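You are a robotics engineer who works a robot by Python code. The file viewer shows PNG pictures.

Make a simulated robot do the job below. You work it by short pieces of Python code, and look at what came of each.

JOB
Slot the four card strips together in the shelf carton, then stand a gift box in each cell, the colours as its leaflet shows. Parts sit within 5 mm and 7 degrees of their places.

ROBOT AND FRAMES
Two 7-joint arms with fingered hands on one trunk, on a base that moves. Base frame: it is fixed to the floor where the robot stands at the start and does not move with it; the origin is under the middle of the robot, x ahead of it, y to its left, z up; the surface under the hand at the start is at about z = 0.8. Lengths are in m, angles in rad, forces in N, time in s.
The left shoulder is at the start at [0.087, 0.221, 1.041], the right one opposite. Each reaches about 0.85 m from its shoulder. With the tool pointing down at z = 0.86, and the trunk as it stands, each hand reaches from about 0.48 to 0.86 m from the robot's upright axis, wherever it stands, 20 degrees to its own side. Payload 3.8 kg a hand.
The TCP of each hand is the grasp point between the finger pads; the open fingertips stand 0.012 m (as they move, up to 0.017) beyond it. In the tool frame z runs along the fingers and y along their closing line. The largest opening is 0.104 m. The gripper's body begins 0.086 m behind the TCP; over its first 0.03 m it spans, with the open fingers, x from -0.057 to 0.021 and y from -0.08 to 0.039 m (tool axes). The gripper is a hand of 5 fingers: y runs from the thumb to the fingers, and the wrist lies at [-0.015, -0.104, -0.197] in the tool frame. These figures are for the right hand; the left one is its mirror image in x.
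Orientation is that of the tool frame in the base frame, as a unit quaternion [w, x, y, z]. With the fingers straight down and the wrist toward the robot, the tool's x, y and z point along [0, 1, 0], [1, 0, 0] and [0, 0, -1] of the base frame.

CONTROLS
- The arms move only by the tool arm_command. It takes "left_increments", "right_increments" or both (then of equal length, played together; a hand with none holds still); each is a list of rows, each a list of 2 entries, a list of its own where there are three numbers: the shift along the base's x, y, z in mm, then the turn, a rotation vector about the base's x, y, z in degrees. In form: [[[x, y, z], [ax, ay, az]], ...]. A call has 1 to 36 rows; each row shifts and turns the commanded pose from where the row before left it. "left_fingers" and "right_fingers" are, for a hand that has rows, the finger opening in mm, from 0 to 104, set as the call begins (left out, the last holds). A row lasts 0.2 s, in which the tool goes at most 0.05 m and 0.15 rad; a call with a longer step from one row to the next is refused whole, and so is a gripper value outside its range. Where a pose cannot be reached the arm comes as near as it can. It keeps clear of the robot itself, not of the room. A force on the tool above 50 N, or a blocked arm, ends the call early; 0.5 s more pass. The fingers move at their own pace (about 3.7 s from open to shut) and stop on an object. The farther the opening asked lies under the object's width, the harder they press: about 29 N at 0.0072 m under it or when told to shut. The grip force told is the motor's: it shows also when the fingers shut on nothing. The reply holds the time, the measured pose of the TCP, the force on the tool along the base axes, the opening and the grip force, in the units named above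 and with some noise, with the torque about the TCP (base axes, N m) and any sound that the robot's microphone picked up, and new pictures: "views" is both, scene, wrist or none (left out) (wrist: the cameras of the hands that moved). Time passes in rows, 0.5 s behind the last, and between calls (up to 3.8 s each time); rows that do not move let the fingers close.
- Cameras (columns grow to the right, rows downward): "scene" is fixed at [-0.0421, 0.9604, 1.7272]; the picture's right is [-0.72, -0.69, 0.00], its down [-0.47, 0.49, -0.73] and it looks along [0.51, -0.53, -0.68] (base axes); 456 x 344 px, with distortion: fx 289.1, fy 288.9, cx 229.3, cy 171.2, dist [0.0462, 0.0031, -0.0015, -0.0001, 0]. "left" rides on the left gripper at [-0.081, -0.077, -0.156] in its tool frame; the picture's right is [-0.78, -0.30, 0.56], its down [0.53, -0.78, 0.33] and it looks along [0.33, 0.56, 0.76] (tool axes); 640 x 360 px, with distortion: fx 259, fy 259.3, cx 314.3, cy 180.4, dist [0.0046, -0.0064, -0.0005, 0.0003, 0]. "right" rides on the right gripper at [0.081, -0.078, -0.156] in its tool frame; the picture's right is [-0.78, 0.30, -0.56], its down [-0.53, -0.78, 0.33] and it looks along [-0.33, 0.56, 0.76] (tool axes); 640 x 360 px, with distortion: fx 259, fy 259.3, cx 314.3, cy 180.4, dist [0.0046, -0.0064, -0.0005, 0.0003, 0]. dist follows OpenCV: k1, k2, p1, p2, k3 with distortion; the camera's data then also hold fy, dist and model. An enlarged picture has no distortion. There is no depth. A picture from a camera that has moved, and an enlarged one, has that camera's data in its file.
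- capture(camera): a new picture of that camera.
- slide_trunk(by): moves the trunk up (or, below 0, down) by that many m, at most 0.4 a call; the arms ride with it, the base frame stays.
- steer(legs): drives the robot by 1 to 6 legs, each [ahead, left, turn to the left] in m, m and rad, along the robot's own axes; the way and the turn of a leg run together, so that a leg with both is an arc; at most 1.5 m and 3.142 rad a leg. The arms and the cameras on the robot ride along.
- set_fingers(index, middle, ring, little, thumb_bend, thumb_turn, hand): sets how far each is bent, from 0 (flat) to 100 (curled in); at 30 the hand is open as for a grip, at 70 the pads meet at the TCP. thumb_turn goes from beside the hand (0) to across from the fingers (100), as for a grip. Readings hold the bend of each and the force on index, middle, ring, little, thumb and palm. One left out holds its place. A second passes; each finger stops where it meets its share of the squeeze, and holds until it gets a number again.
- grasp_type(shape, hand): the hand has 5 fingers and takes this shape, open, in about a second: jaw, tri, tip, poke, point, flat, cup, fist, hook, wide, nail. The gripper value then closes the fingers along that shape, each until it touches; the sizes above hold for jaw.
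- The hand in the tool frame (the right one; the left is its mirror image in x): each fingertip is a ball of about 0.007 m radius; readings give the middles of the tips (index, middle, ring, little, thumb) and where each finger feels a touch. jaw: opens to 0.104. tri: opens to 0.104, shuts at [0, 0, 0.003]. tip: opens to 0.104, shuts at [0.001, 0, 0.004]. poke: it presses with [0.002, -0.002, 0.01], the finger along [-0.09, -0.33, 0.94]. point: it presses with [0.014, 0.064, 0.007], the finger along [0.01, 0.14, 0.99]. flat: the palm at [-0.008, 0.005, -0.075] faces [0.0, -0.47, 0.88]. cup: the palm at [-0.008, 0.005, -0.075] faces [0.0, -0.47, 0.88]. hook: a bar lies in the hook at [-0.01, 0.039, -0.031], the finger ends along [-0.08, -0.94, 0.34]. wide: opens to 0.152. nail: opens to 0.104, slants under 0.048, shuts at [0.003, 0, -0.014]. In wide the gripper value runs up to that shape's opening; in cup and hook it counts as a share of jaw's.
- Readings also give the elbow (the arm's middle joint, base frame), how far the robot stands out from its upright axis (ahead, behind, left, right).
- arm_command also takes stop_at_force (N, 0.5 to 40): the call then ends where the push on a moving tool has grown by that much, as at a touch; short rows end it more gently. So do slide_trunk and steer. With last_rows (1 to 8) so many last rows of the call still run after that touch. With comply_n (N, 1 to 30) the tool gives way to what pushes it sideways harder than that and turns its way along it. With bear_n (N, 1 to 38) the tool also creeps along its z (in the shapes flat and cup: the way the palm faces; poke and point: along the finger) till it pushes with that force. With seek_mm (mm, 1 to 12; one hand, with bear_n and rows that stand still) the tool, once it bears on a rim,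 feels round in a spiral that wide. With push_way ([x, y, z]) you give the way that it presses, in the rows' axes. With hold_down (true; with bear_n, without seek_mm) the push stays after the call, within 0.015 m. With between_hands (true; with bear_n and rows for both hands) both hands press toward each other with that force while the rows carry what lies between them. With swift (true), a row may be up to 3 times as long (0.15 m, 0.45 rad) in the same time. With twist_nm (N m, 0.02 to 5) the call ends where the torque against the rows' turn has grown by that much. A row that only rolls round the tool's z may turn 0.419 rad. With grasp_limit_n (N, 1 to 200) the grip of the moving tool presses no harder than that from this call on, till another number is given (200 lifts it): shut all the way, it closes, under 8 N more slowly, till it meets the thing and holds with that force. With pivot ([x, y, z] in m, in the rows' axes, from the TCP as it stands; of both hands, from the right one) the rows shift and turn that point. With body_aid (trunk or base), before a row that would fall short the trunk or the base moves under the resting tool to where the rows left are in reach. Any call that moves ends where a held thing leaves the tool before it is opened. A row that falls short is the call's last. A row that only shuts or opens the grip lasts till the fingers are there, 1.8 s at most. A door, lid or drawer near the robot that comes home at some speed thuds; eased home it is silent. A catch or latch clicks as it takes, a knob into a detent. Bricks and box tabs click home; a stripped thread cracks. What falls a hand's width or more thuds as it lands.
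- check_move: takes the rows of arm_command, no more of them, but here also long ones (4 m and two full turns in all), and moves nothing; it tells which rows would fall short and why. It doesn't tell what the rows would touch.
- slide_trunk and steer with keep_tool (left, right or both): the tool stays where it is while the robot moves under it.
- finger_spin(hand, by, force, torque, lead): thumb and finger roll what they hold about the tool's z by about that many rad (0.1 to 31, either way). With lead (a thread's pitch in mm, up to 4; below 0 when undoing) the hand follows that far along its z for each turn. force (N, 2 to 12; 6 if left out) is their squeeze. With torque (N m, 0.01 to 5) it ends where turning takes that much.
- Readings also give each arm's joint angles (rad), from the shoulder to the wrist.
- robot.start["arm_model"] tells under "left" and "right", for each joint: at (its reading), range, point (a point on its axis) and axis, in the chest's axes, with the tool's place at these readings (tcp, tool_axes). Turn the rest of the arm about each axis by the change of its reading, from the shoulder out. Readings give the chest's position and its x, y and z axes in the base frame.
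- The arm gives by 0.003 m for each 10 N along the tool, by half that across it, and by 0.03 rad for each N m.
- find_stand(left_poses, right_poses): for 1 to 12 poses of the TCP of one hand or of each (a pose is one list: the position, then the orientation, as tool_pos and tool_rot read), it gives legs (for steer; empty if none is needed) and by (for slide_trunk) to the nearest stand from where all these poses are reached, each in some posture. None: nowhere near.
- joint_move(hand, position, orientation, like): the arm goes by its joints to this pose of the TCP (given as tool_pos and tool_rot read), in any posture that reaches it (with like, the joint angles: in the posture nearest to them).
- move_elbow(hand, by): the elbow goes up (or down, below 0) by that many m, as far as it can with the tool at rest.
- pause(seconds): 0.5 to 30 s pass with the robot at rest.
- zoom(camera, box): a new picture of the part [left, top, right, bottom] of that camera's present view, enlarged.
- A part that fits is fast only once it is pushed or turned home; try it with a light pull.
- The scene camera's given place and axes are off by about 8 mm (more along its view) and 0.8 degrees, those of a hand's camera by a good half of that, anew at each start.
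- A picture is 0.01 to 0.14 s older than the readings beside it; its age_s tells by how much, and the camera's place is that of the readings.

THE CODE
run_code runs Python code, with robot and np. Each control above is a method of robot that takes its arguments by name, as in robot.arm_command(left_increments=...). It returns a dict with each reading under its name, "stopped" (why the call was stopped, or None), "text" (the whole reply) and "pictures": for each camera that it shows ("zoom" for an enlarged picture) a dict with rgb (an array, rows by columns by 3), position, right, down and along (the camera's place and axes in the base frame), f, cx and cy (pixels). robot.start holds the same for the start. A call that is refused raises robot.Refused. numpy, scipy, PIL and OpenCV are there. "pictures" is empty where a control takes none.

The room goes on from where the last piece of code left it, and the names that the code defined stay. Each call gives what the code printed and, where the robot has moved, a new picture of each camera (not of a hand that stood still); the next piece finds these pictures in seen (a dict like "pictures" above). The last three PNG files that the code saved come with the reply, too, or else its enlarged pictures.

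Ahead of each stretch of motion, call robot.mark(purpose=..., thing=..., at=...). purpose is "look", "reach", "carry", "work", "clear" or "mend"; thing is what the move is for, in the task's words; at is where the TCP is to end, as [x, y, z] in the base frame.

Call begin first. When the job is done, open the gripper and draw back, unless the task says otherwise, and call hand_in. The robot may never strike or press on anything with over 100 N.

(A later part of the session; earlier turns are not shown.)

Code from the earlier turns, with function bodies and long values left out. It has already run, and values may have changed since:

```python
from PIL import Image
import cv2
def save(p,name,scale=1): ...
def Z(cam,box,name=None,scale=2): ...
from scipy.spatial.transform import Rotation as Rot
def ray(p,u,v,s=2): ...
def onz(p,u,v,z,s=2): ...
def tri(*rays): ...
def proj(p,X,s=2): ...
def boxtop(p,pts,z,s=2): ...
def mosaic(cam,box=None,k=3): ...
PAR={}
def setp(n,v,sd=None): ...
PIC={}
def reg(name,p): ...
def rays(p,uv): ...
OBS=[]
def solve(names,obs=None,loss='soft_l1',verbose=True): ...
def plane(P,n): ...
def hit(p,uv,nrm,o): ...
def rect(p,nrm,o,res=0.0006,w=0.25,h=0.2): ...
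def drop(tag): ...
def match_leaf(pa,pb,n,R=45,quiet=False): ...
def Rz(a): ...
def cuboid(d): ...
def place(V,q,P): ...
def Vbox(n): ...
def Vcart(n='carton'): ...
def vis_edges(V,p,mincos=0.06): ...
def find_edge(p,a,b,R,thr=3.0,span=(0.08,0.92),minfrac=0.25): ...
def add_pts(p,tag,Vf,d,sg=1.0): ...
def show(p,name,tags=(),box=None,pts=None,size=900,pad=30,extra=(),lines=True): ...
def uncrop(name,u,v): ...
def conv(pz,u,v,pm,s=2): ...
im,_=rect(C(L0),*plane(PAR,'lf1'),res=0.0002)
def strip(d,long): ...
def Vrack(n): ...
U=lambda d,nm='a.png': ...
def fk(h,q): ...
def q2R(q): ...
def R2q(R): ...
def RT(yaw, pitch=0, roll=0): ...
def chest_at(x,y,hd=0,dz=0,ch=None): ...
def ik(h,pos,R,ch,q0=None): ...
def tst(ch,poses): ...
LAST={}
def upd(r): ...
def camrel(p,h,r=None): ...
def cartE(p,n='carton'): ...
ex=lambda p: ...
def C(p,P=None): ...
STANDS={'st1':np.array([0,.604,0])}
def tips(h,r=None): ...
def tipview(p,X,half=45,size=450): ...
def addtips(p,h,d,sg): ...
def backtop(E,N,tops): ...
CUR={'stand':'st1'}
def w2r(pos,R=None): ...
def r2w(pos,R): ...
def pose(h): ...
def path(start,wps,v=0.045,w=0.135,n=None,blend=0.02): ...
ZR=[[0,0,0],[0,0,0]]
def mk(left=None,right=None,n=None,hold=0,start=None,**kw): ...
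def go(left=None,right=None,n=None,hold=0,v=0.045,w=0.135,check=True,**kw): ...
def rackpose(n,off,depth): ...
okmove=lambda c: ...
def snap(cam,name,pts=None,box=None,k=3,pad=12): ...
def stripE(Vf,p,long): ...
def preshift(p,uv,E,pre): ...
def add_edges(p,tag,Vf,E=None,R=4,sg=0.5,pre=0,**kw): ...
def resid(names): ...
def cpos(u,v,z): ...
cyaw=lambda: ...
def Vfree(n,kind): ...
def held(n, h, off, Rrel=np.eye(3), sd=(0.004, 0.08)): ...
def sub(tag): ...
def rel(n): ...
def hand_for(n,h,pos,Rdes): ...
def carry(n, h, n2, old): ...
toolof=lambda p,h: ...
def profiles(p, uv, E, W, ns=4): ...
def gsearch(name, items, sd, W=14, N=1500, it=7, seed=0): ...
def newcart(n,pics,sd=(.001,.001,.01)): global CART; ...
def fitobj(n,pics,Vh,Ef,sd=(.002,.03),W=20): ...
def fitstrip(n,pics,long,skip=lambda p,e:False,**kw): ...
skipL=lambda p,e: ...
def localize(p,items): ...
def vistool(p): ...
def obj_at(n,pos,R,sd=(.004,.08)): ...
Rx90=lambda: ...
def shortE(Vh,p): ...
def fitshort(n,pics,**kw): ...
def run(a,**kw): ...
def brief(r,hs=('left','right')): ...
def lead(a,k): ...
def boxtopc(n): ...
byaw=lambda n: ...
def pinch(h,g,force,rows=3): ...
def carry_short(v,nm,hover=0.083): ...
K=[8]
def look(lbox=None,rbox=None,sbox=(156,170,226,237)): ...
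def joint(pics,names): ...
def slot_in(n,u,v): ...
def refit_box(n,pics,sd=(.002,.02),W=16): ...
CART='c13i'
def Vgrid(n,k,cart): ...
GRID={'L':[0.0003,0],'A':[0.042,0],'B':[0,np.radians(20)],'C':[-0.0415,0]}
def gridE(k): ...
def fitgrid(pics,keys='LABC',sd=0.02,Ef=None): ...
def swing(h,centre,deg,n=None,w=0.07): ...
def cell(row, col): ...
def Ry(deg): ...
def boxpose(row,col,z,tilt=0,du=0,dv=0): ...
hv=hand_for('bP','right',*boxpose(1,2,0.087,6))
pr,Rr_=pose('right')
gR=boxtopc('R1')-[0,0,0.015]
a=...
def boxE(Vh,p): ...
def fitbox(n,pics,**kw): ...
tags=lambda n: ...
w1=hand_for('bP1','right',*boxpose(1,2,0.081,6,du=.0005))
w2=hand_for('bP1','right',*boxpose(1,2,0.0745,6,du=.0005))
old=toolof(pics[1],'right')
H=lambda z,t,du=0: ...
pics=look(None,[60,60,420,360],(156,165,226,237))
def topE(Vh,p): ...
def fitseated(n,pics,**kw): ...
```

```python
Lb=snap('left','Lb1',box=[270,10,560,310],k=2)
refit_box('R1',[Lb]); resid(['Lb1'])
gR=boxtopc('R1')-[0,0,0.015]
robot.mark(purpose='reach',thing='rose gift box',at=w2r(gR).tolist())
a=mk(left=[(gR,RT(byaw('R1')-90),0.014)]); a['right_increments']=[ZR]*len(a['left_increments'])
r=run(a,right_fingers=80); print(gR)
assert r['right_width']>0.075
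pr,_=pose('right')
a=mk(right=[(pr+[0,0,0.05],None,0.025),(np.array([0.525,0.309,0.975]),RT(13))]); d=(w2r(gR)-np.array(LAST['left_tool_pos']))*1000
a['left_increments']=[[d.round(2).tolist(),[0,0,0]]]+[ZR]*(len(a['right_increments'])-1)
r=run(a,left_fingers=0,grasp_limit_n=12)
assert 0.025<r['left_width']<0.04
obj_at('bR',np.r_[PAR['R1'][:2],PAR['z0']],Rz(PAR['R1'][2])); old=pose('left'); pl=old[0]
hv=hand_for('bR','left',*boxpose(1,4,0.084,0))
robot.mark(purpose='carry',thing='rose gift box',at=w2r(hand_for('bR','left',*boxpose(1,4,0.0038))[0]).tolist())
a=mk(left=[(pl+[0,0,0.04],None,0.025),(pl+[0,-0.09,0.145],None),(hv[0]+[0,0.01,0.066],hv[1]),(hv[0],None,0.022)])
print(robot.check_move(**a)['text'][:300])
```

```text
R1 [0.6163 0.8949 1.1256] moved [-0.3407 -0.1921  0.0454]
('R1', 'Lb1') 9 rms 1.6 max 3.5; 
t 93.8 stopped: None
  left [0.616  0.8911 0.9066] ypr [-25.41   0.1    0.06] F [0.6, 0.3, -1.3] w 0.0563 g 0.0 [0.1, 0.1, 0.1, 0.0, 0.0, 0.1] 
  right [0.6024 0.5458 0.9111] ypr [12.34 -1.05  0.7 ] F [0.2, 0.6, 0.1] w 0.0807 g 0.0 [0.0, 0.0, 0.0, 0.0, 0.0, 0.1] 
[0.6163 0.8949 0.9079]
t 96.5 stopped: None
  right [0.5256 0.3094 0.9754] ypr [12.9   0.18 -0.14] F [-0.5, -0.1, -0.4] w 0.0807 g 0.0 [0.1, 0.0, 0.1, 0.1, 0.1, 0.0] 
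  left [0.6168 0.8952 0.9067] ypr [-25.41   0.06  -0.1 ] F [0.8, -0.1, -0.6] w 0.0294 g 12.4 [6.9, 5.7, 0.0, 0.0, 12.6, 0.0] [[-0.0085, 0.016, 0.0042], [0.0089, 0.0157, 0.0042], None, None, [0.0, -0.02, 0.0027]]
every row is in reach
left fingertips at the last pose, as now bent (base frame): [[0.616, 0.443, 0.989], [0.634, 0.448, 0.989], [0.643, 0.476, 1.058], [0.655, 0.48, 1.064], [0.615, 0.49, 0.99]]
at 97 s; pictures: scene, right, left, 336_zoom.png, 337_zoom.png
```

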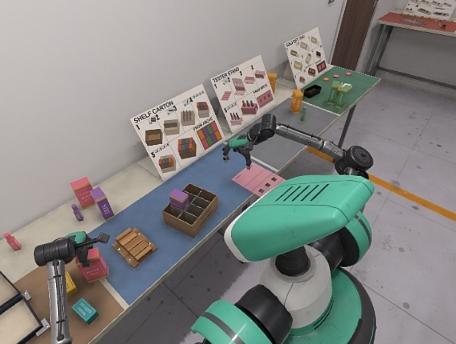

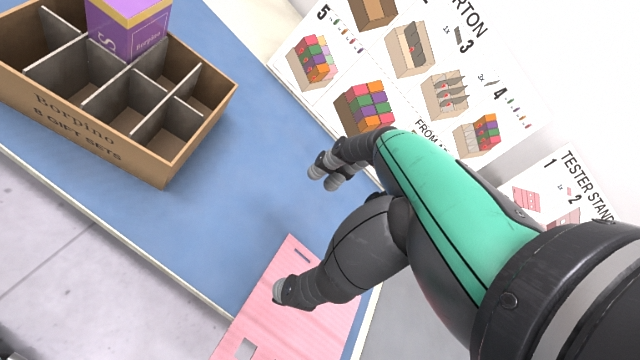

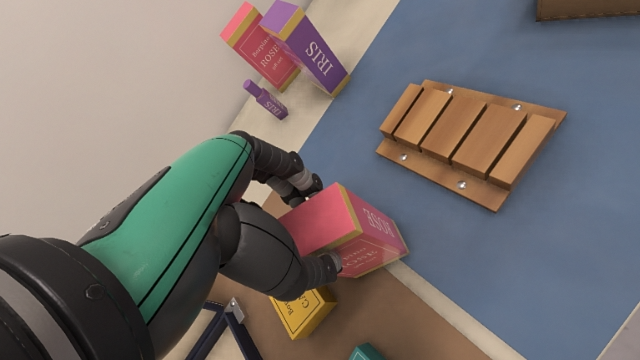

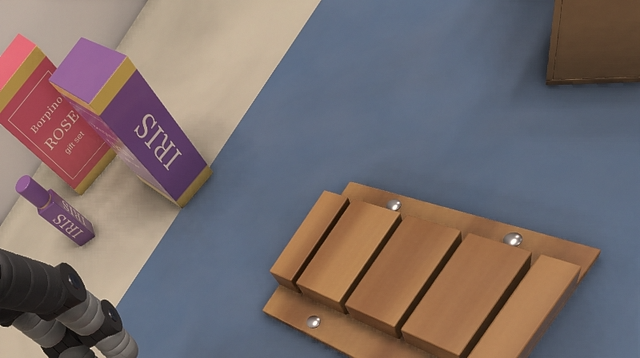

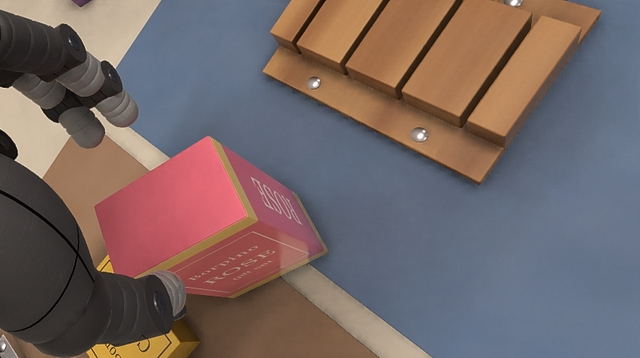

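```python
r=run(a)
pics=look([260,60,600,360],[0,0,320,200],(156,140,232,237)); fitgrid(pics)
carry('bR','left','bR1',old); rel('bR1'); fitbox('bR1',pics,sd=(.003,.04),W=28); joint(pics,['bR1',CART]+[f'g{k}{K[0]}' for k in 'LABC']); rel('bR1'); print(cell(1,4)); resid([p['name'] for p in pics])
show(pics[0],'a.png',['bR1'],size=600,pad=60);show(pics[2],'b.png',['bR1'],size=600,pad=60)
```

```text
t 100.4 stopped: None
  left [0.6226 0.4669 0.9923] ypr [-76.65   0.01  -0.11] F [0.4, -0.2, -1.4] w 0.0295 g 11.9 [7.3, 5.2, 0.0, 0.0, 12.6, 0.1] [[-0.0089, 0.0158, 0.0039], [0.0093, 0.0169, 0.0042], None, None, [-0.0011, -0.0207, 0.003]]
carton [0.5748 0.5188 0.221 ] moved [-0.0549  0.055  -0.0511] [-0.0943 -0.9348  0.7638 -0.2813  0.0947  0.017 ] [ 0.6825  0.0545  0.4629  0.2118 -0.3537  0.1574]
L: off 0.52 yaw 0.53 (n 22 rms 0.3)  A: off 43.11 yaw 0.20 (n 8 rms 0.4)  B: off 0.94 yaw 1.49 (n 11 rms 0.8)  C: off -41.02 yaw 1.06 (n 12 rms 0.6)  
bR1 in carton frame mm [ 34.81 -60.91  85.6 ] ypr [ 0.59  0.02 -0.05]
bR1 in carton frame mm [ 32.68 -59.36  84.72] ypr [ 0.6   0.19 -0.05]
bR1 in carton frame mm [ 32.78 -59.37  84.5 ] ypr [ 0.59  0.22 -0.02]
(np.float64(0.0338695680653466), np.float64(-0.062253696620460985), np.float64(0.009257244250236902), array([41. , 42.1]), np.float64(63.4))
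('c22', 'L22') 6 rms 0.3 max 0.5; ('c22', 'S22') 13 rms 0.3 max 0.6; ('c22', 'R22p') 12 rms 0.6 max 1.7; ('gL22', 'L22') 6 rms 0.3 max 0.8; ('gL22', 'S22') 8 rms 0.1 max 0.4; ('gL22', 'R22p') 8 rms 0.2 max 0.6; ('gA22', 'L22') 2 rms 0.1 max 0.2; ('gA22', 'S22') 4 rms 0.3 max 0.3; ('gA22', 'R22p') 2 rms 0.2 max 0.3; ('gB22', 'L22') 4 rms 0.8 max 2.2; ('gB22', 'S22') 3 rms 1.0 max 1.8; ('gB22', 'R22p') 4 rms 0.2 max 0.3; ('gC22', 'L22') 4 rms 0.2 max 0.3; ('gC22', 'S22') 4 rms 0.3 max 0.5; ('gC22', 'R22p') 4 rms 0.8 max 1.7; ('bR1', 'L22') 8 rms 1.2 max 2.9; ('bR1', 'S22') 8 rms 0.9 max 2.1; ('bR1', 'R22p') 7 rms 0.9 max 2.4;
at 100 s; pictures: scene, left, a.png, b.png
```

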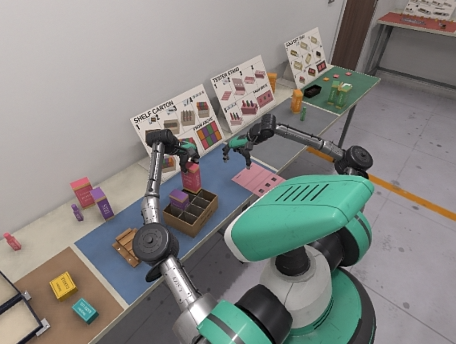

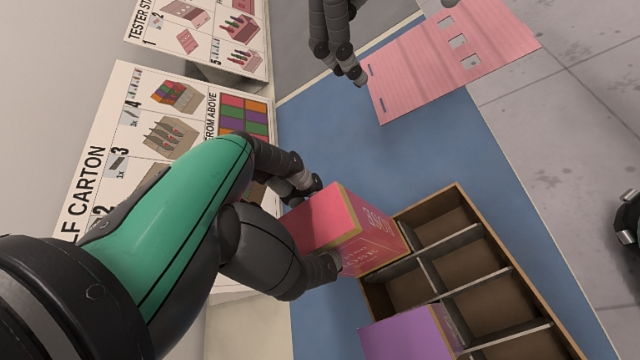

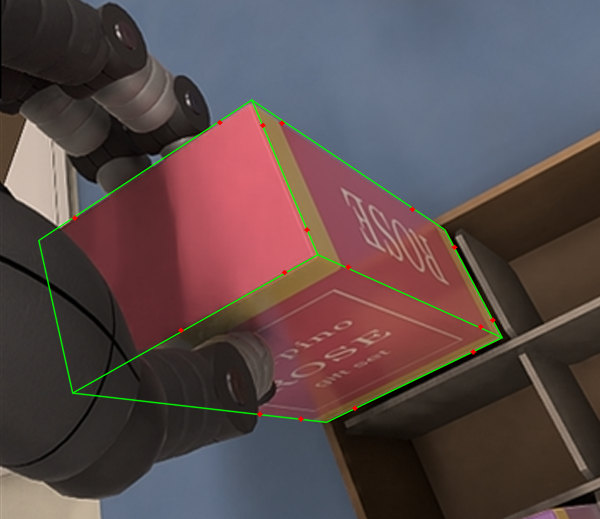

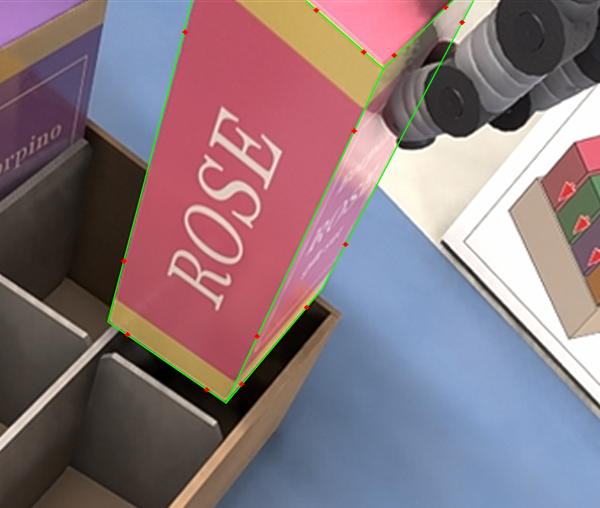

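```python
solve(['bdim','bR1','bP1','bP2'],sub('bR1')+sub('bP1')+sub('bP2')); rel('bR1')
old=toolof(pics[0],'left')
def insert(n,h,row,col,tilt=6,zend=0.0018,dv=0,b=0.0012):
    H=lambda z,t,du=0:hand_for(n,h,*boxpose(row,col,z,t,du=du*row,dv=dv))
    W=[(*H(0.081,tilt,b),0.005),(*H(0.0745,tilt,b),0.003),(*H(0.074,tilt,-b),0.0013),(*H(0.069,tilt*.85,-b*.6),0.003),(*H(0.058,0),0.005),(*H(zend,0),0.006)]
    return run(mk(**{h:W},w=0.05),stop_at_force=4)
r=insert('bR1','left',1,4)
pics=look([260,60,600,360],[0,0,320,200],(156,160,232,237)); fitgrid(pics)
carry('bR1','left','bR2',old); rel('bR2'); fitseated('bR2',pics)
show(pics[1],'b.png',tags('bR2'),size=600,lines=False)
```

```text
cost 34.0 n 139
bdim [0.0609 0.0364 0.1223] +- [0.0001 0.0001 0.0003]
bR1 [ 0.6197  0.468   0.885  -0.0001  0.0032  0.2322] +- [0.0001 0.0001 0.0002 0.001  0.0015 0.0022]
bP1 [ 0.5998  0.5457  0.8867  0.     -0.0942  0.23  ] +- [0.0002 0.0002 0.0004 0.0016 0.0016 0.0028]
bP2 [ 0.6038  0.5471  0.8755  0.008  -0.1039  0.2228] +- [0.0002 0.0002 0.0004 0.0016 0.0016 0.0029]
bR1 in carton frame mm [ 32.62 -59.3   84.31] ypr [0.64 0.18 0.02]
t 105.7 stopped: None
  left [0.6244 0.4637 0.9104] ypr [-76.76  -0.17   0.44] F [-0.4, 0.0, 0.1] w 0.0296 g 12.4 [7.3, 5.2, 0.0, 0.1, 12.7, 0.0] [[-0.0091, 0.0159, 0.0039], [0.0088, 0.0168, 0.0043], None, None, [-0.0011, -0.0204, 0.0032]]
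carton [0.575  0.5188 0.223 ] moved [0.183  0.0448 0.1111] [-0.491  -2.378   1.6798 -0.9408  0.122  -0.3379] [ 0.6155  0.0759  0.0846  0.1674 -0.2592  0.1571]
L: off 0.52 yaw 0.45 (n 22 rms 0.4)  A: off 42.99 yaw 0.35 (n 9 rms 0.7)  B: off 0.86 yaw 1.47 (n 11 rms 0.5)  C: off -41.02 yaw 1.08 (n 12 rms 0.5)  
bR2 in carton frame mm [ 34.41 -63.21   2.38] ypr [ 0.41 -0.37 -0.16]
bR2 in carton frame mm [ 35.64 -62.28   4.33] ypr [ 0.04 -0.78  0.36]
at 106 s; pictures: scene, left, b.png
```

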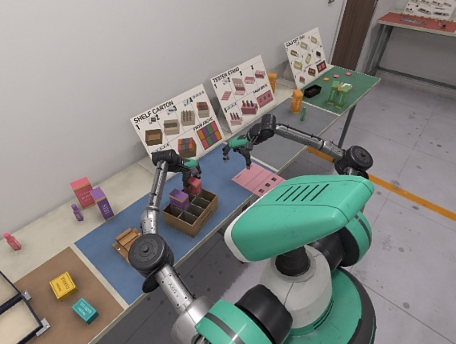

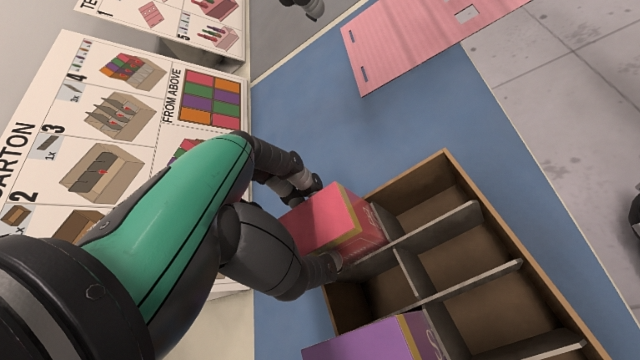

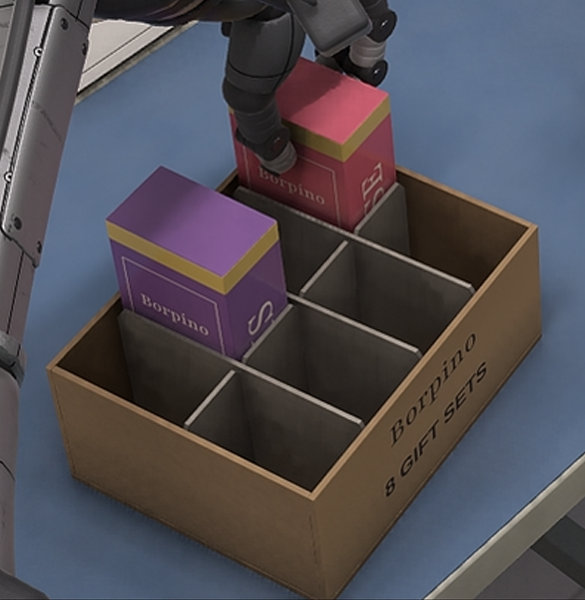

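```python
Sr=snap('scene','Sr',box=[255,55,375,118],k=6)
show(Sr,'a.png',box=[0,0,2000,2000],size=1200,extra=[(Vbox(n),None) for n in('G1','G2','O1','O2')])
top=lambda n,dz:boxtopc(n)+[0,0,dz]
poses=[('O1','left',top('O1',-.012),RT(byaw('O1'))),('O1up','left',top('O1',.14),RT(byaw('O1'))),('G1','right',top('G1',-.012),RT(byaw('G1'))),('G1up','right',top('G1',.14),RT(byaw('G1')))]
for b in[(0,-.50,0),(0.03,-.45,0)]:
    print(b);tst(chest_at(*b),poses)
poses=[('O2','left',top('O2',-.012),RT(byaw('O2')-90)),('O2up','left',top('O2',.05),RT(byaw('O2')-90)),('G2','right',top('G2',-.012),RT(byaw('G2')+90)),('G2up','right',top('G2',.14),RT(byaw('G2')+90))]
for b in[(0.15,-.58,0),(0.2,-.58,0),(0.18,-.50,-25),(0.2,-.45,-35)]:
    print(b);tst(chest_at(*b),poses)
print(LAST['chest position'],LAST['trunk travel left (down, up)'],LAST['robot x, y, heading'])
```

```text
(0, -0.5, 0)
O1        left   err 0.000 marg 0.73(j6) [ 1.67  0.33 -0.98  1.04  1.2  -1.28 -0.1 ] elb [ 0.37 -0.21  1.01]
O1up      left   err 0.000 marg 0.54(j6) [ 2.    0.16 -0.92  0.67  1.26 -1.47 -0.21] elb [ 0.37 -0.26  1.11]
G1        right  err 0.000 marg 0.49(j6) [ 1.52  0.87 -0.94  1.62  1.86 -1.52 -0.82] elb [ 0.29 -0.93  0.99]
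G1up      right  err 0.000 marg 0.40(j6) [ 2.11  0.82 -1.32  1.38  2.18 -1.61 -0.79] elb [ 0.3  -0.91  1.11]
(0.03, -0.45, 0)
O1        left   err 0.000 marg 0.71(j2) [ 1.65  0.31 -1.03  1.19  1.15 -1.29  0.07] elb [ 0.4  -0.16  1.  ]
O1up      left   err 0.000 marg 0.50(j6) [ 1.94  0.15 -0.9   0.88  1.19 -1.51 -0.03] elb [ 0.41 -0.21  1.09]
G1        right  err 0.000 marg 0.46(j6) [ 1.42  1.04 -0.84  1.72  1.92 -1.55 -0.87] elb [ 0.28 -0.91  0.99]
G1up      right  err 0.000 marg 0.39(j6) [ 2.24  0.99 -1.47  1.49  2.29 -1.61 -0.85] elb [ 0.29 -0.9   1.11]
(0.15, -0.58, 0)
O2        left   err 0.049 marg 0.16(j4) [ 1.86 -0.02 -0.78  0.19  1.29 -1.14 -0.94] elb [ 0.53 -0.38  1.07]
O2up      left   err 0.054 marg 0.16(j4) [ 1.97  0.   -1.03  0.19  1.54 -1.18 -0.89] elb [ 0.52 -0.38  1.09]
G2        right  err 0.000 marg 0.18(j4) [ 1.65  0.98 -1.14  2.33  1.16 -1.45  0.92] elb [ 0.42 -1.03  1.02]
G2up      right  err 0.000 marg 0.40(j6) [ 2.1   0.87 -1.14  2.08  1.55 -1.61  0.85] elb [ 0.44 -1.01  1.11]
(0.2, -0.58, 0)
O2        left   err 0.015 marg 0.16(j4) [ 1.89 -0.01 -0.94  0.19  1.45 -1.26 -0.92] elb [ 0.58 -0.38  1.07]
O2up      left   err 0.021 marg 0.16(j4) [ 1.96 -0.03 -0.66  0.19  1.18 -1.34 -0.88] elb [ 0.57 -0.38  1.1 ]
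G2        right  err 0.000 marg 0.01(j4) [ 1.65  1.04 -1.12  2.5   1.19 -1.49  1.02] elb [ 0.46 -1.04  1.02]
G2up      right  err 0.000 marg 0.29(j4) [ 2.2   0.94 -1.15  2.23  1.65 -1.61  0.95] elb [ 0.47 -1.02  1.12]
(0.18, -0.5, -25)
O2        left   err 0.000 marg 0.64(j6) [ 1.62  0.67 -0.8   0.91  1.34 -1.37 -0.52] elb [ 0.64 -0.29  1.01]
O2up      left   err 0.000 marg 0.54(j6) [ 1.77  0.62 -0.81  0.81  1.33 -1.47 -0.53] elb [ 0.64 -0.3   1.04]
G2        right  err 0.000 marg 0.41(j4) [ 1.66  0.62 -1.18  2.1   1.21 -1.35  0.61] elb [ 0.33 -0.98  1.01]
G2up      right  err 0.000 marg 0.40(j6) [ 1.91  0.47 -0.98  1.87  1.46 -1.61  0.55] elb [ 0.36 -0.95  1.08]
(0.2, -0.45, -35)
O2        left   err 0.000 marg 0.65(j6) [ 1.46  0.95 -0.72  1.23  1.37 -1.36 -0.32] elb [ 0.68 -0.24  0.99]
O2up      left   err 0.000 marg 0.53(j6) [ 1.61  0.9  -0.73  1.16  1.35 -1.48 -0.32] elb [ 0.68 -0.25  1.02]
G2        right  err 0.000 marg 0.51(j4) [ 1.64  0.53 -1.17  2.01  1.27 -1.32  0.42] elb [ 0.29 -0.93  1.  ]
G2up      right  err 0.000 marg 0.42(j6) [ 1.88  0.37 -0.95  1.78  1.48 -1.59  0.38] elb [ 0.33 -0.91  1.07]
[0.0498, 0.6042, 1.0519] [-0.132, 0.325] [-0.0046, 0.6041, -0.006]
at 106 s; pictures: a.png
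```

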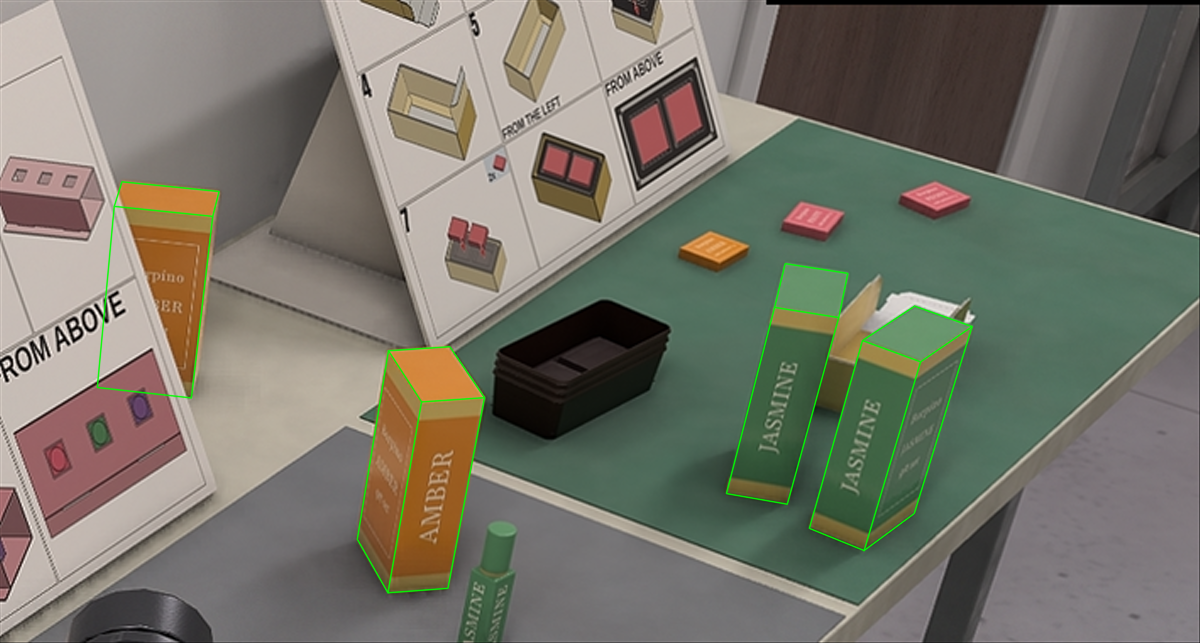

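```python
pl,_=pose('left'); pr,_=pose('right')
robot.mark(purpose='clear',thing='rose gift box',at=w2r(pl+[0,0,0.05]).tolist())
r=upd(robot.arm_command(left_increments=[ZR],left_fingers=47)); brief(r,['left'])
assert r['left_grasp_force']<1
def basepos(): return r2w(np.array(LAST['chest position']),np.eye(3))[0][:2]-[0.0487,0]
B1=np.array([0.02,-0.49]); sh=np.r_[basepos()-B1,0]
robot.mark(purpose='reach',thing='orange and green gift boxes',at=top('O1',-.012).tolist())
a=mk(left=[(pl+[0,0,0.045],None,0.025),(top('O1',0.05)+sh,RT(byaw('O1')))],right=[(top('G1',0.05)+sh,RT(byaw('G1')))])
r=run(a,left_fingers=82)
def drive(to,hd=0,name=None):
    ax=np.array(LAST['chest axes']); h0=np.arctan2(-ax[1][0],ax[1][1])+PAR[CUR['stand']][2]
    c=r2w(np.array(LAST['chest position']),np.eye(3))[0]-Rz(h0)@[0.0487,0,0]; dth=np.radians(hd)-h0
    d=Rz(h0+dth/2).T@np.r_[np.array(to)-c[:2],0]/np.sinc(dth/2/np.pi)
    r=upd(robot.steer(legs=[[float(d[0]),float(d[1]),float(dth)]])); o=PAR[CUR['stand']]; c1=np.r_[r['robot x, y, heading'][:2],0]
    off=r2w(c1,np.eye(3))[0]-c1; STANDS[name]=c1; setp(name,[off[0],off[1],o[2]],[.005,.005,.005]); CUR['stand']=name; brief(r); print(r['robot x, y, heading']); return r
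if not r['stopped']: r=drive(B1,0,'st2')
```

```text
t 107.2 stopped: None
  left [0.6244 0.4636 0.9101] ypr [-76.76  -0.17   0.44] F [-0.08, 0.01, 0.53] w 0.0464 g 0.0 [0.0, 0.0, 0.0, 0.1, 0.0, 0.1] 
t 110.2 stopped: None
  left [0.6988 0.6638 0.9724] ypr [-39.16   0.25  -0.26] F [-0.4, 0.6, 0.2] w 0.0843 g 0.1 [0.0, 0.0, 0.0, 0.1, 0.0, 0.0] 
  right [0.5211 0.4315 0.9744] ypr [87.97  0.11 -0.  ] F [1.1, 0.7, 0.6] w 0.0807 g 0.0 [0.1, 0.1, 0.0, 0.0, 0.1, 0.1] 
t 116.0 stopped: None
  left [ 0.7209 -0.398   0.9709] ypr [-38.54   0.15  -0.31] F [0.2, 0.1, -0.9] w 0.0843 g 0.1 [0.1, 0.1, 0.0, 0.0, 0.1, 0.0] 
  right [ 0.5479 -0.633   0.9737] ypr [88.88  0.11 -0.  ] F [-0.6, 0.3, 0.1] w 0.0807 g 0.1 [0.0, 0.1, 0.0, 0.0, 0.1, 0.0] 
[0.0243, -0.465, 0.007]
at 116 s; pictures: scene, right, left
```

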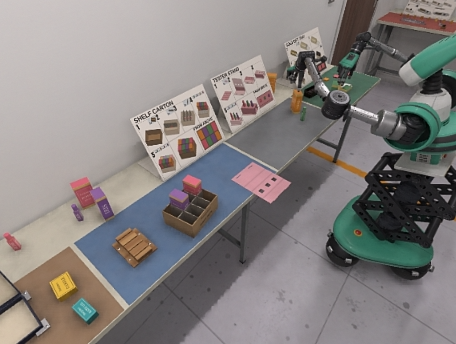

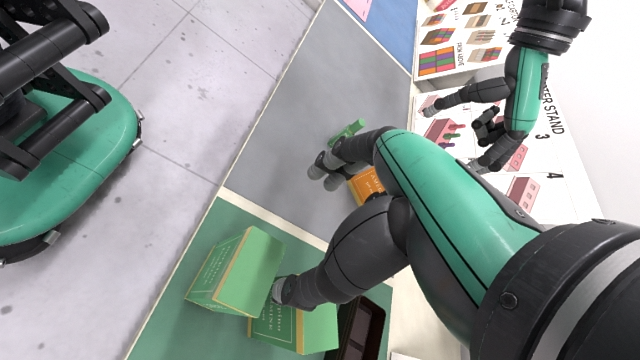

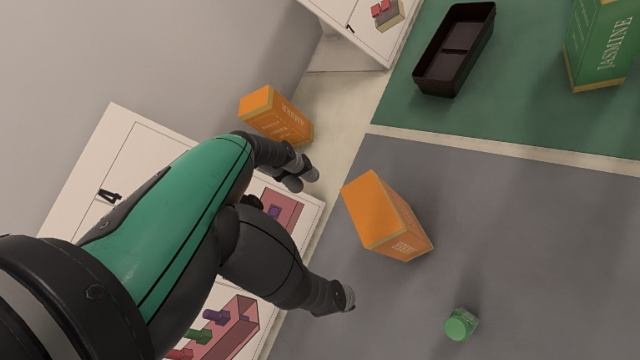

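```python
La=snap('left','La',box=[40,0,640,300],k=2); Ra=snap('right','Ra',box=[170,180,400,360],k=2)
BE=lambda n,p:vis_edges(Vbox(n)(PAR),C(p))
its=[(La,'O1'),(La,'O2'),(La,'G2'),(Ra,'G1'),(Ra,'G2')]
print(gsearch('st2',[(p,Vbox(n),BE(n,p)) for p,n in its],[.004,.004,.004],W=30),PAR['st2'])
for n in('O1','O2','G1','G2'): OBS[:]=[o for o in OBS if o[0][0]!=n]
for Rr in(3,1.8):
    for p,n in its+[(Sr,n) for n in('O1','O2','G1','G2')]: add_edges(p,n,Vbox(n),BE(n,p),R=Rr)
    joint([La,Ra,Sr],['st2','O1','O2','G1','G2'])
for n in('st2','O1','O2','G1','G2','n_La','n_Ra'): print(n,PAR[n])
resid(['La','Ra','Sr'])
show(La,'a.png',['O1','O2','G2'],size=900);show(Ra,'b.png',['G1','G2'],size=600)
```

```text
0.4977976798321567 [ 0.0001  0.0049 -0.0065]
st2 [-0.0001  0.0004  0.0001]
O1 [ 0.7169 -0.4329 -0.6786]
O2 [ 0.9646 -0.5148  0.481 ]
G1 [ 0.5405 -0.6668  1.5437]
G2 [ 0.6118 -0.6747 -1.1877]
n_La [ 0.0003  0.0001 -0.0003 -0.0001 -0.     -0.    ]
n_Ra [ 0.0001 -0.0002 -0.0002 -0.0008  0.0005  0.0011]
('O1', 'La') 9 rms 1.2 max 2.8; ('O2', 'La') 8 rms 2.3 max 6.6; ('G2', 'La') 4 rms 0.6 max 1.1; ('G1', 'Ra') 9 rms 1.3 max 3.3; ('G2', 'Ra') 6 rms 1.5 max 2.8; ('O1', 'Sr') 9 rms 0.7 max 1.3; ('O2', 'Sr') 4 rms 0.9 max 1.6; ('G1', 'Sr') 9 rms 1.0 max 2.5; ('G2', 'Sr') 7 rms 0.9 max 1.7;
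at 116 s; pictures: a.png, b.png
```

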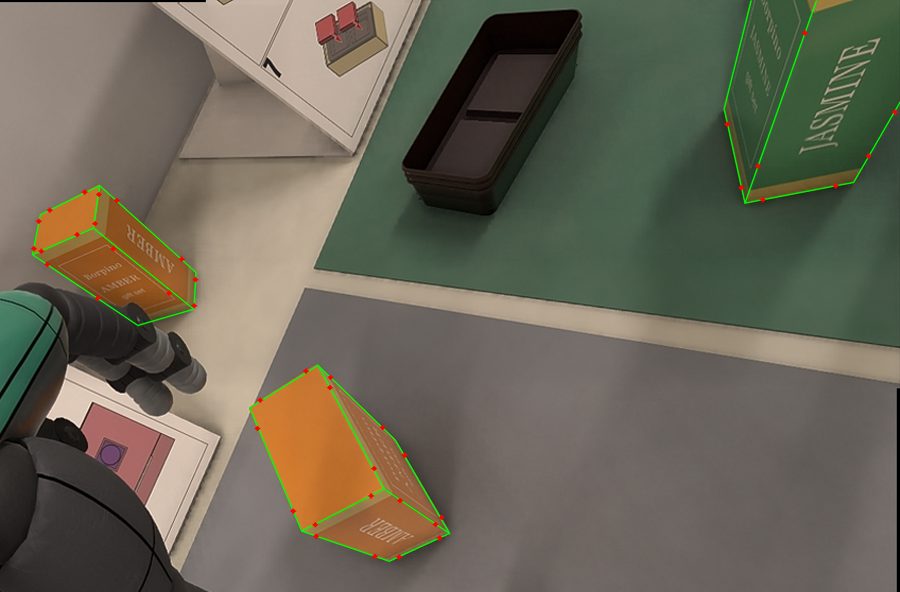

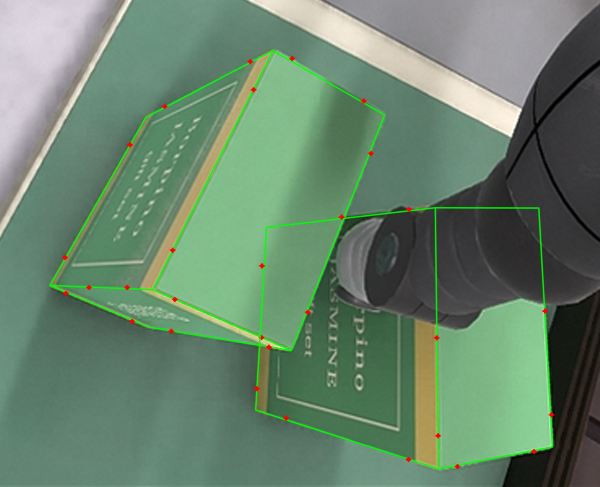

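```python
gO=top('O1',-.013); gG=top('G1',-.013)
r=run(mk(left=[(gO+[0,0,0.04],RT(byaw('O1')),0.025),(gO,None,0.014)],right=[(gG+[0,0,0.04],RT(byaw('G1')),0.025),(gG,None,0.014)])); print(gO,gG)
assert not r['stopped'] and not r.get('left_touch') and not r.get('right_touch')
def pinch2(gl,gr,force=12):
    a={h+'_increments':[[((w2r(g)-np.array(LAST[h+'_tool_pos']))*800).round(2).tolist(),[0,0,0]],ZR,ZR,ZR] for h,g in(('left',gl),('right',gr))}
    r=upd(robot.arm_command(**a,left_fingers=0,right_fingers=0,grasp_limit_n=force)); brief(r); return r
r=pinch2(gO,gG)
obj_at('bO',np.r_[PAR['O1'][:2],PAR['z0']],Rz(PAR['O1'][2])); oldL=pose('left')
obj_at('bG',np.r_[PAR['G1'][:2],PAR['z0']],Rz(PAR['G1'][2])); oldR=pose('right')
```

```text
t 118.0 stopped: None
  left [ 0.7164 -0.4336  0.913 ] ypr [-38.91   0.21   0.36] F [0.3, 0.4, -0.2] w 0.0843 g 0.0 [0.0, 0.0, 0.0, 0.0, 0.1, 0.0] 
  right [ 0.5409 -0.6666  0.9111] ypr [88.29  0.23 -0.12] F [1.7, -0.2, 0.4] w 0.0807 g 0.0 [0.1, 0.0, 0.1, 0.1, 0.0, 0.0] 
[ 0.7169 -0.4329  0.91  ] [ 0.5405 -0.6668  0.91  ]
t 119.2 stopped: None
  left [ 0.7166 -0.4338  0.9094] ypr [-38.91   0.21   0.36] F [-0.08, 0.08, -0.03] w 0.063 g 0.1 [0.1, 1.5, 0.0, 0.0, 1.3, 0.0] [None, [0.0088, 0.028, 0.0052], None, None, [0.0, -0.0329, 0.0036]]
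  right [ 0.5413 -0.6667  0.9097] ypr [88.29  0.23 -0.12] F [0.17, 0.02, 0.29] w 0.06 g 8.0 [0.8, 0.0, 0.0, 0.1, 0.6, 0.2] [[0.0088, 0.0291, 0.0045], None, None, None, [0.0001, -0.0315, 0.0025]]
at 119 s; pictures: scene, right, left
```

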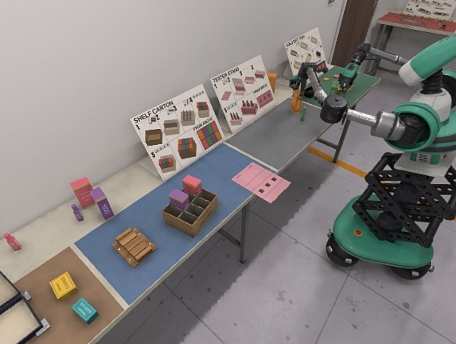

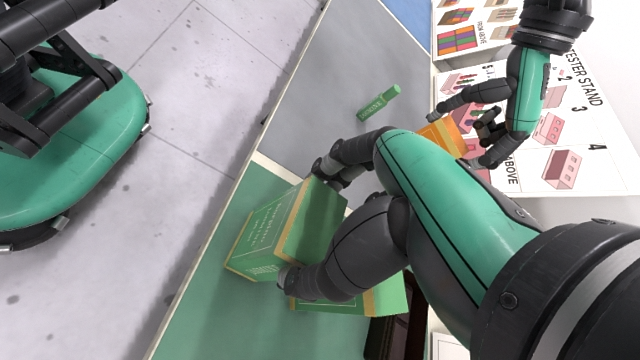

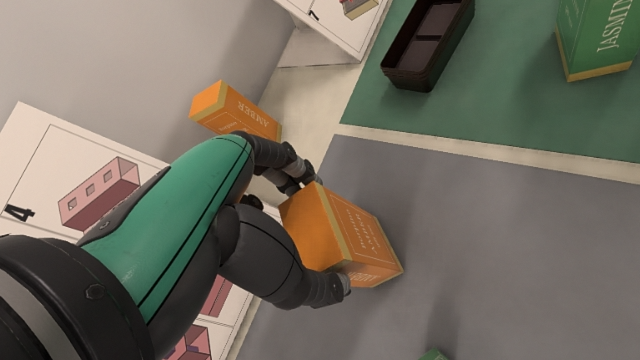

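```python
B2=np.array([0.0,0.52]); sh=np.r_[basepos()-B2,0]
hvO=hand_for('bO','left',*boxpose(1,1,0.150,0))
robot.mark(purpose='carry',thing='orange and green gift boxes',at=w2r(hand_for('bO','left',*boxpose(1,1,0.0038))[0]).tolist())
a=mk(left=[(oldL[0]+[0,0,0.04],None,0.025),(oldL[0]+[0,0,0.125],None),(hvO[0]+sh,hvO[1])],
     right=[(oldR[0]+[0,0,0.04],None,0.025),(oldR[0]+[-0.012,0,0.135],None),(np.array([0.50,0.315,1.06])+sh,RT(35))])
r=run(lead(a,2))
```

```text
t 123.5 stopped: None
  left [ 0.62   -0.4004  1.0585] ypr [13.08 -0.2   0.3 ] F [0.7, -0.1, -0.8] w 0.0543 g 12.2 [5.8, 6.2, 0.0, 0.0, 12.1, 0.0] [[-0.0081, 0.0289, 0.0041], [0.0092, 0.0267, 0.004], None, None, [-0.0008, -0.0335, 0.0032]]
  right [ 0.5246 -0.672   1.0609] ypr [35.13 -0.2   0.11] F [0.2, -0.2, -0.6] w 0.0556 g 12.5 [4.9, 6.4, 0.0, 0.0, 11.3, 0.1] [[0.0097, 0.0296, 0.0042], [-0.0091, 0.0293, 0.0045], None, None, [-0.0001, -0.031, 0.0032]]
at 124 s; pictures: scene, right, left
```

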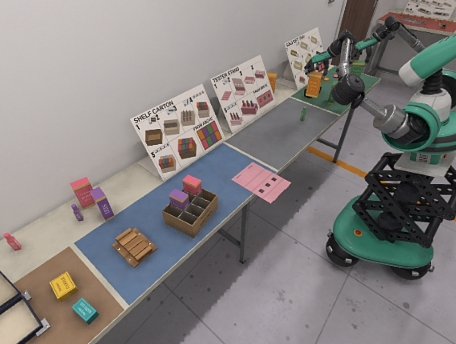

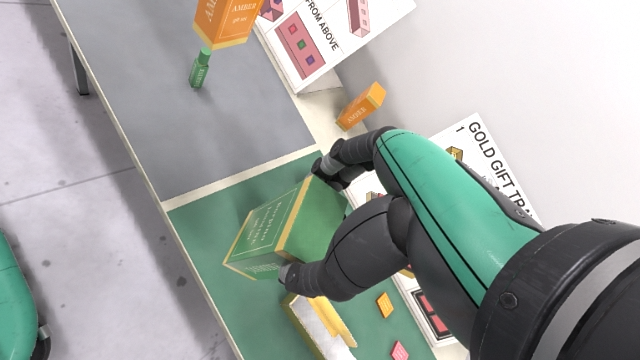

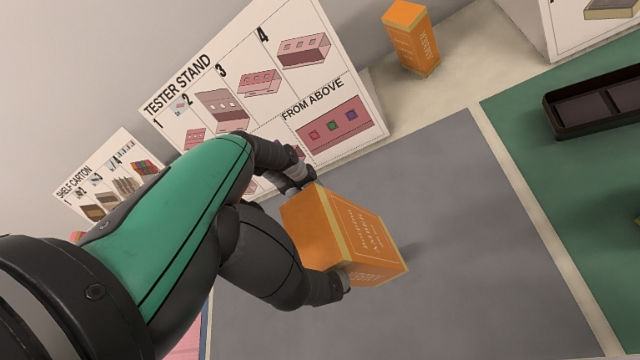

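```python
La2=snap('left','La2',box=[360,0,470,90],k=4)
fitobj('O2',[La2],Vbox('O2'),lambda p:BE('O2',p),sd=(.002,.04)); drop(('O2','La')); solve(['O2'],sub('O2')); resid(['La2'])
r=drive(B2+[0,0.024],0,'st3')
def restand(pics):
    n=CUR['stand']; hp=[p for p in pics if p['cam']!='scene']
    gsearch(n,[(p,Vcart(CART),cartE(p,CART)) for p in hp],[.003,.003,.002],W=24)
    for p in hp: add_edges(p,'loc',Vcart(CART),cartE(p,CART),R=2,minfrac=.15)
    joint(hp,[n]); print(n,PAR[n]*1000)
    for p in hp: drop(('loc',p['name']))
def look(lbox=None,rbox=None,sbox=(156,170,226,237),new=False):
    K[0]+=1; k=K[0]; pics=[]
    if lbox: pics.append(snap('left',f'L{k}',box=lbox,k=2))
    if sbox: pics.append(snap('scene',f'S{k}',box=sbox,k=6))
    if rbox: pics.append(snap('right',f'R{k}p',box=rbox,k=2))
    if new: restand(pics)
    newcart(f'c{k}',pics); return pics
pics=look([260,100,570,360],[0,0,400,300],(156,140,232,237),new=True); fitgrid(pics)
carry('bO','left','bO1',oldL); rel('bO1'); fitbox('bO1',pics,sd=(.003,.04),W=28); print(cell(1,1)); resid([p['name'] for p in pics])
show(pics[0],'a.png',tags('bO1'),size=600);show(pics[1],'b.png',tags('bO1'),size=600);show(pics[2],'c.png',tags('bO1'),size=600)
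```

```text
cost 20.0 n 24
O2 [ 0.9631 -0.5154  0.5043] +- [0.0001 0.0001 0.0031]
('O2', 'La2') 8 rms 1.2 max 3.0; 
t 129.1 stopped: None
  left [0.5893 0.6249 1.0583] ypr [13.08 -0.13  0.39] F [0.2, -0.2, -0.8] w 0.0539 g 11.5 [5.3, 6.5, 0.0, 0.0, 11.7, 0.0] [[-0.0085, 0.0273, 0.0042], [0.0095, 0.0271, 0.0029], None, None, [0.0, -0.035, 0.0027]]
  right [0.4946 0.3539 1.0606] ypr [35.08 -0.15  0.21] F [-0.4, 0.0, -0.7] w 0.0556 g 11.7 [4.9, 6.4, 0.0, 0.0, 11.3, 0.0] [[0.0089, 0.0305, 0.0044], [-0.0095, 0.0299, 0.0038], None, None, [-0.0002, -0.0316, 0.0036]]
[-0.0078, 0.5577, 0.009]
st3 [ 1.7624  2.2836 -1.4157]
carton [0.575  0.5188 0.2238] moved [-0.0176  0.0435  0.0457] [ 0.4029 -0.4482  0.3019 -0.0633 -0.0326  0.12  ] [-2.7786  1.8601 -1.6203  0.2875  0.546   0.2251]
L: off 0.58 yaw 0.39 (n 24 rms 0.3)  A: off 42.87 yaw 0.05 (n 10 rms 0.8)  B: off 0.94 yaw 1.53 (n 10 rms 0.7)  C: off -40.98 yaw 1.09 (n 12 rms 0.6)  
bO1 in carton frame mm [ 39.97 101.66 148.9 ] ypr [ 0.2  -0.34  0.04]
bO1 in carton frame mm [ 36.24  99.61 149.95] ypr [ 0.7  -0.01 -1.06]
(np.float64(0.0333907807702596), np.float64(0.06350028467554794), np.float64(0.0004677178400467907), array([39.1, 39.1]), np.float64(64.4))
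('c24', 'L24') 6 rms 0.1 max 0.3; ('c24', 'S24') 13 rms 0.5 max 1.8; ('c24', 'R24p') 9 rms 0.4 max 0.8; ('gL24', 'L24') 8 rms 0.4 max 1.1; ('gL24', 'S24') 8 rms 0.2 max 0.3; ('gL24', 'R24p') 8 rms 0.3 max 0.5; ('gA24', 'L24') 2 rms 0.4 max 0.6; ('gA24', 'S24') 4 rms 0.5 max 0.9; ('gA24', 'R24p') 4 rms 1.2 max 2.3; ('gB24', 'L24') 4 rms 0.8 max 2.2; ('gB24', 'S24') 2 rms 0.5 max 0.6; ('gB24', 'R24p') 4 rms 0.6 max 1.1; ('gC24', 'L24') 4 rms 0.2 max 0.4; ('gC24', 'S24') 4 rms 0.5 max 0.7; ('gC24', 'R24p') 4 rms 0.8 max 1.2; ('bO1', 'L24') 8 rms 0.6 max 1.3; ('bO1', 'S24') 4 rms 0.6 max 1.0; ('bO1', 'R24p') 4 rms 0.5 max 1.0;
at 129 s; pictures: scene, right, left, a.png, b.png, c.png
```

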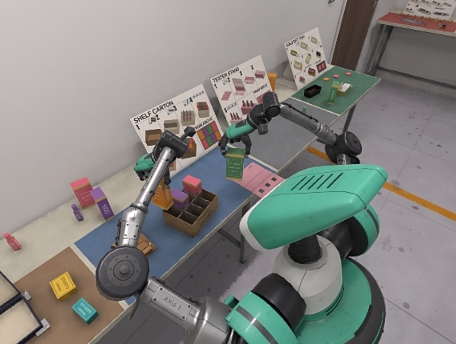

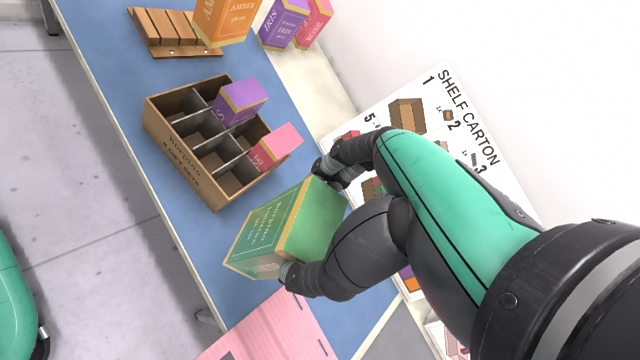

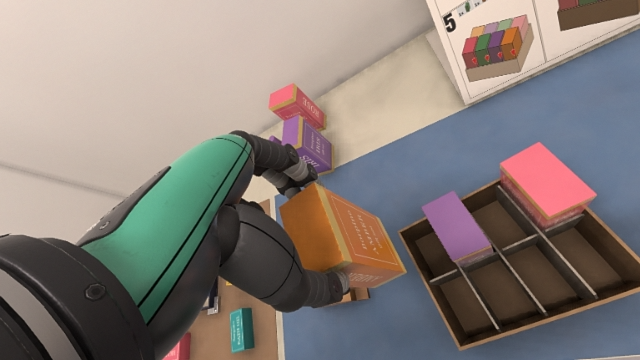

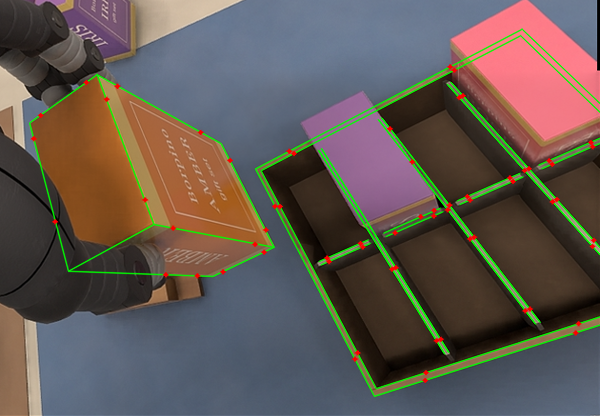

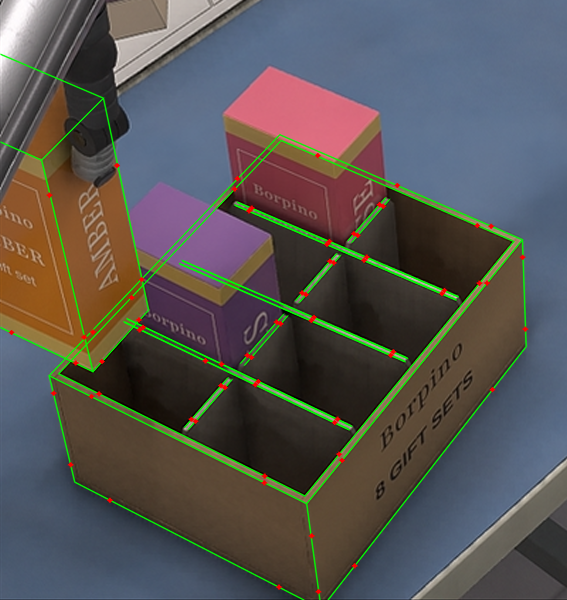

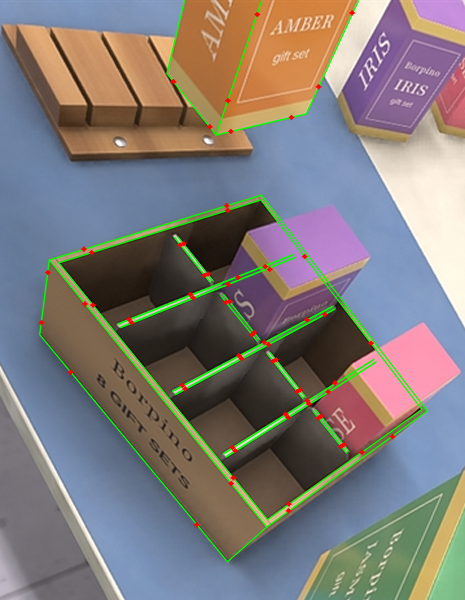

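```python
old=toolof(pics[0],'left')
w0=hand_for('bO1','left',*boxpose(1,1,0.105,6,du=.0012,dv=.004)); w1=hand_for('bO1','left',*boxpose(1,1,0.0845,6,du=.0012))
r=run(mk(left=[(*w0,0.02),(*w1,0.01)],w=0.06))
pics=look([260,60,570,360],[0,0,400,300],(156,150,232,237)); fitgrid(pics)
carry('bO1','left','bO2',old); rel('bO2'); fitbox('bO2',pics); joint(pics,['bO2',CART]+[f'g{k}{K[0]}' for k in 'LABC']); rel('bO2'); print(cell(1,1))
def res1(n): print([(o[0][1],len(x:=o[2](PAR,{m:C(PIC[m]) for m in o[1]}))//2,round(float(np.sqrt((x**2).mean())),1)) for o in sub(n)])
res1('bO2');res1(CART)
Image.fromarray(np.hstack([cv2.copyMakeBorder(im:=show(p,'t',tags('bO2'),size=520),0,520-im.shape[0],0,0,0) for p in pics])).save('a.png')
```

```text
t 130.9 stopped: None
  left [0.5867 0.5863 0.994 ] ypr [12.05 -6.17  1.3 ] F [-0.2, 0.3, -0.6] w 0.0539 g 11.5 [5.3, 6.5, 0.1, 0.1, 11.8, 0.0] [[-0.0092, 0.0267, 0.0041], [0.0096, 0.0272, 0.0033], None, None, [-0.0003, -0.0344, 0.0036]]
carton [0.5751 0.5189 0.222 ] moved [ 0.0469  0.078  -0.1014] [ 1.1138  2.44   -0.592   0.5267 -0.319  -0.1472] [-2.5882  1.7179 -1.1227  0.2419  0.4825  0.203 ]
L: off 0.55 yaw 0.47 (n 24 rms 0.3)  A: off 42.90 yaw -0.01 (n 10 rms 0.9)  B: off 0.99 yaw 1.52 (n 11 rms 0.6)  C: off -40.93 yaw 1.13 (n 12 rms 0.6)  
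bO2 in carton frame mm [34.11 63.75 85.88] ypr [-0.14 -6.06 -0.21]
bO2 in carton frame mm [34.4  63.97 84.89] ypr [ 0.12 -5.86 -0.39]
bO2 in carton frame mm [34.47 64.01 84.73] ypr [ 0.1  -5.88 -0.38]
(np.float64(0.033333316716753915), np.float64(0.06349945508772536), np.float64(-5.7501298643404295e-05), array([39.1, 39.1]), np.float64(64.5))
[('L25', 8, 1.0), ('S25', 6, 1.1), ('R25p', 7, 0.9)]
[('L25', 8, 0.4), ('S25', 13, 0.7), ('R25p', 9, 0.5)]
at 131 s; pictures: scene, left, a.png
```

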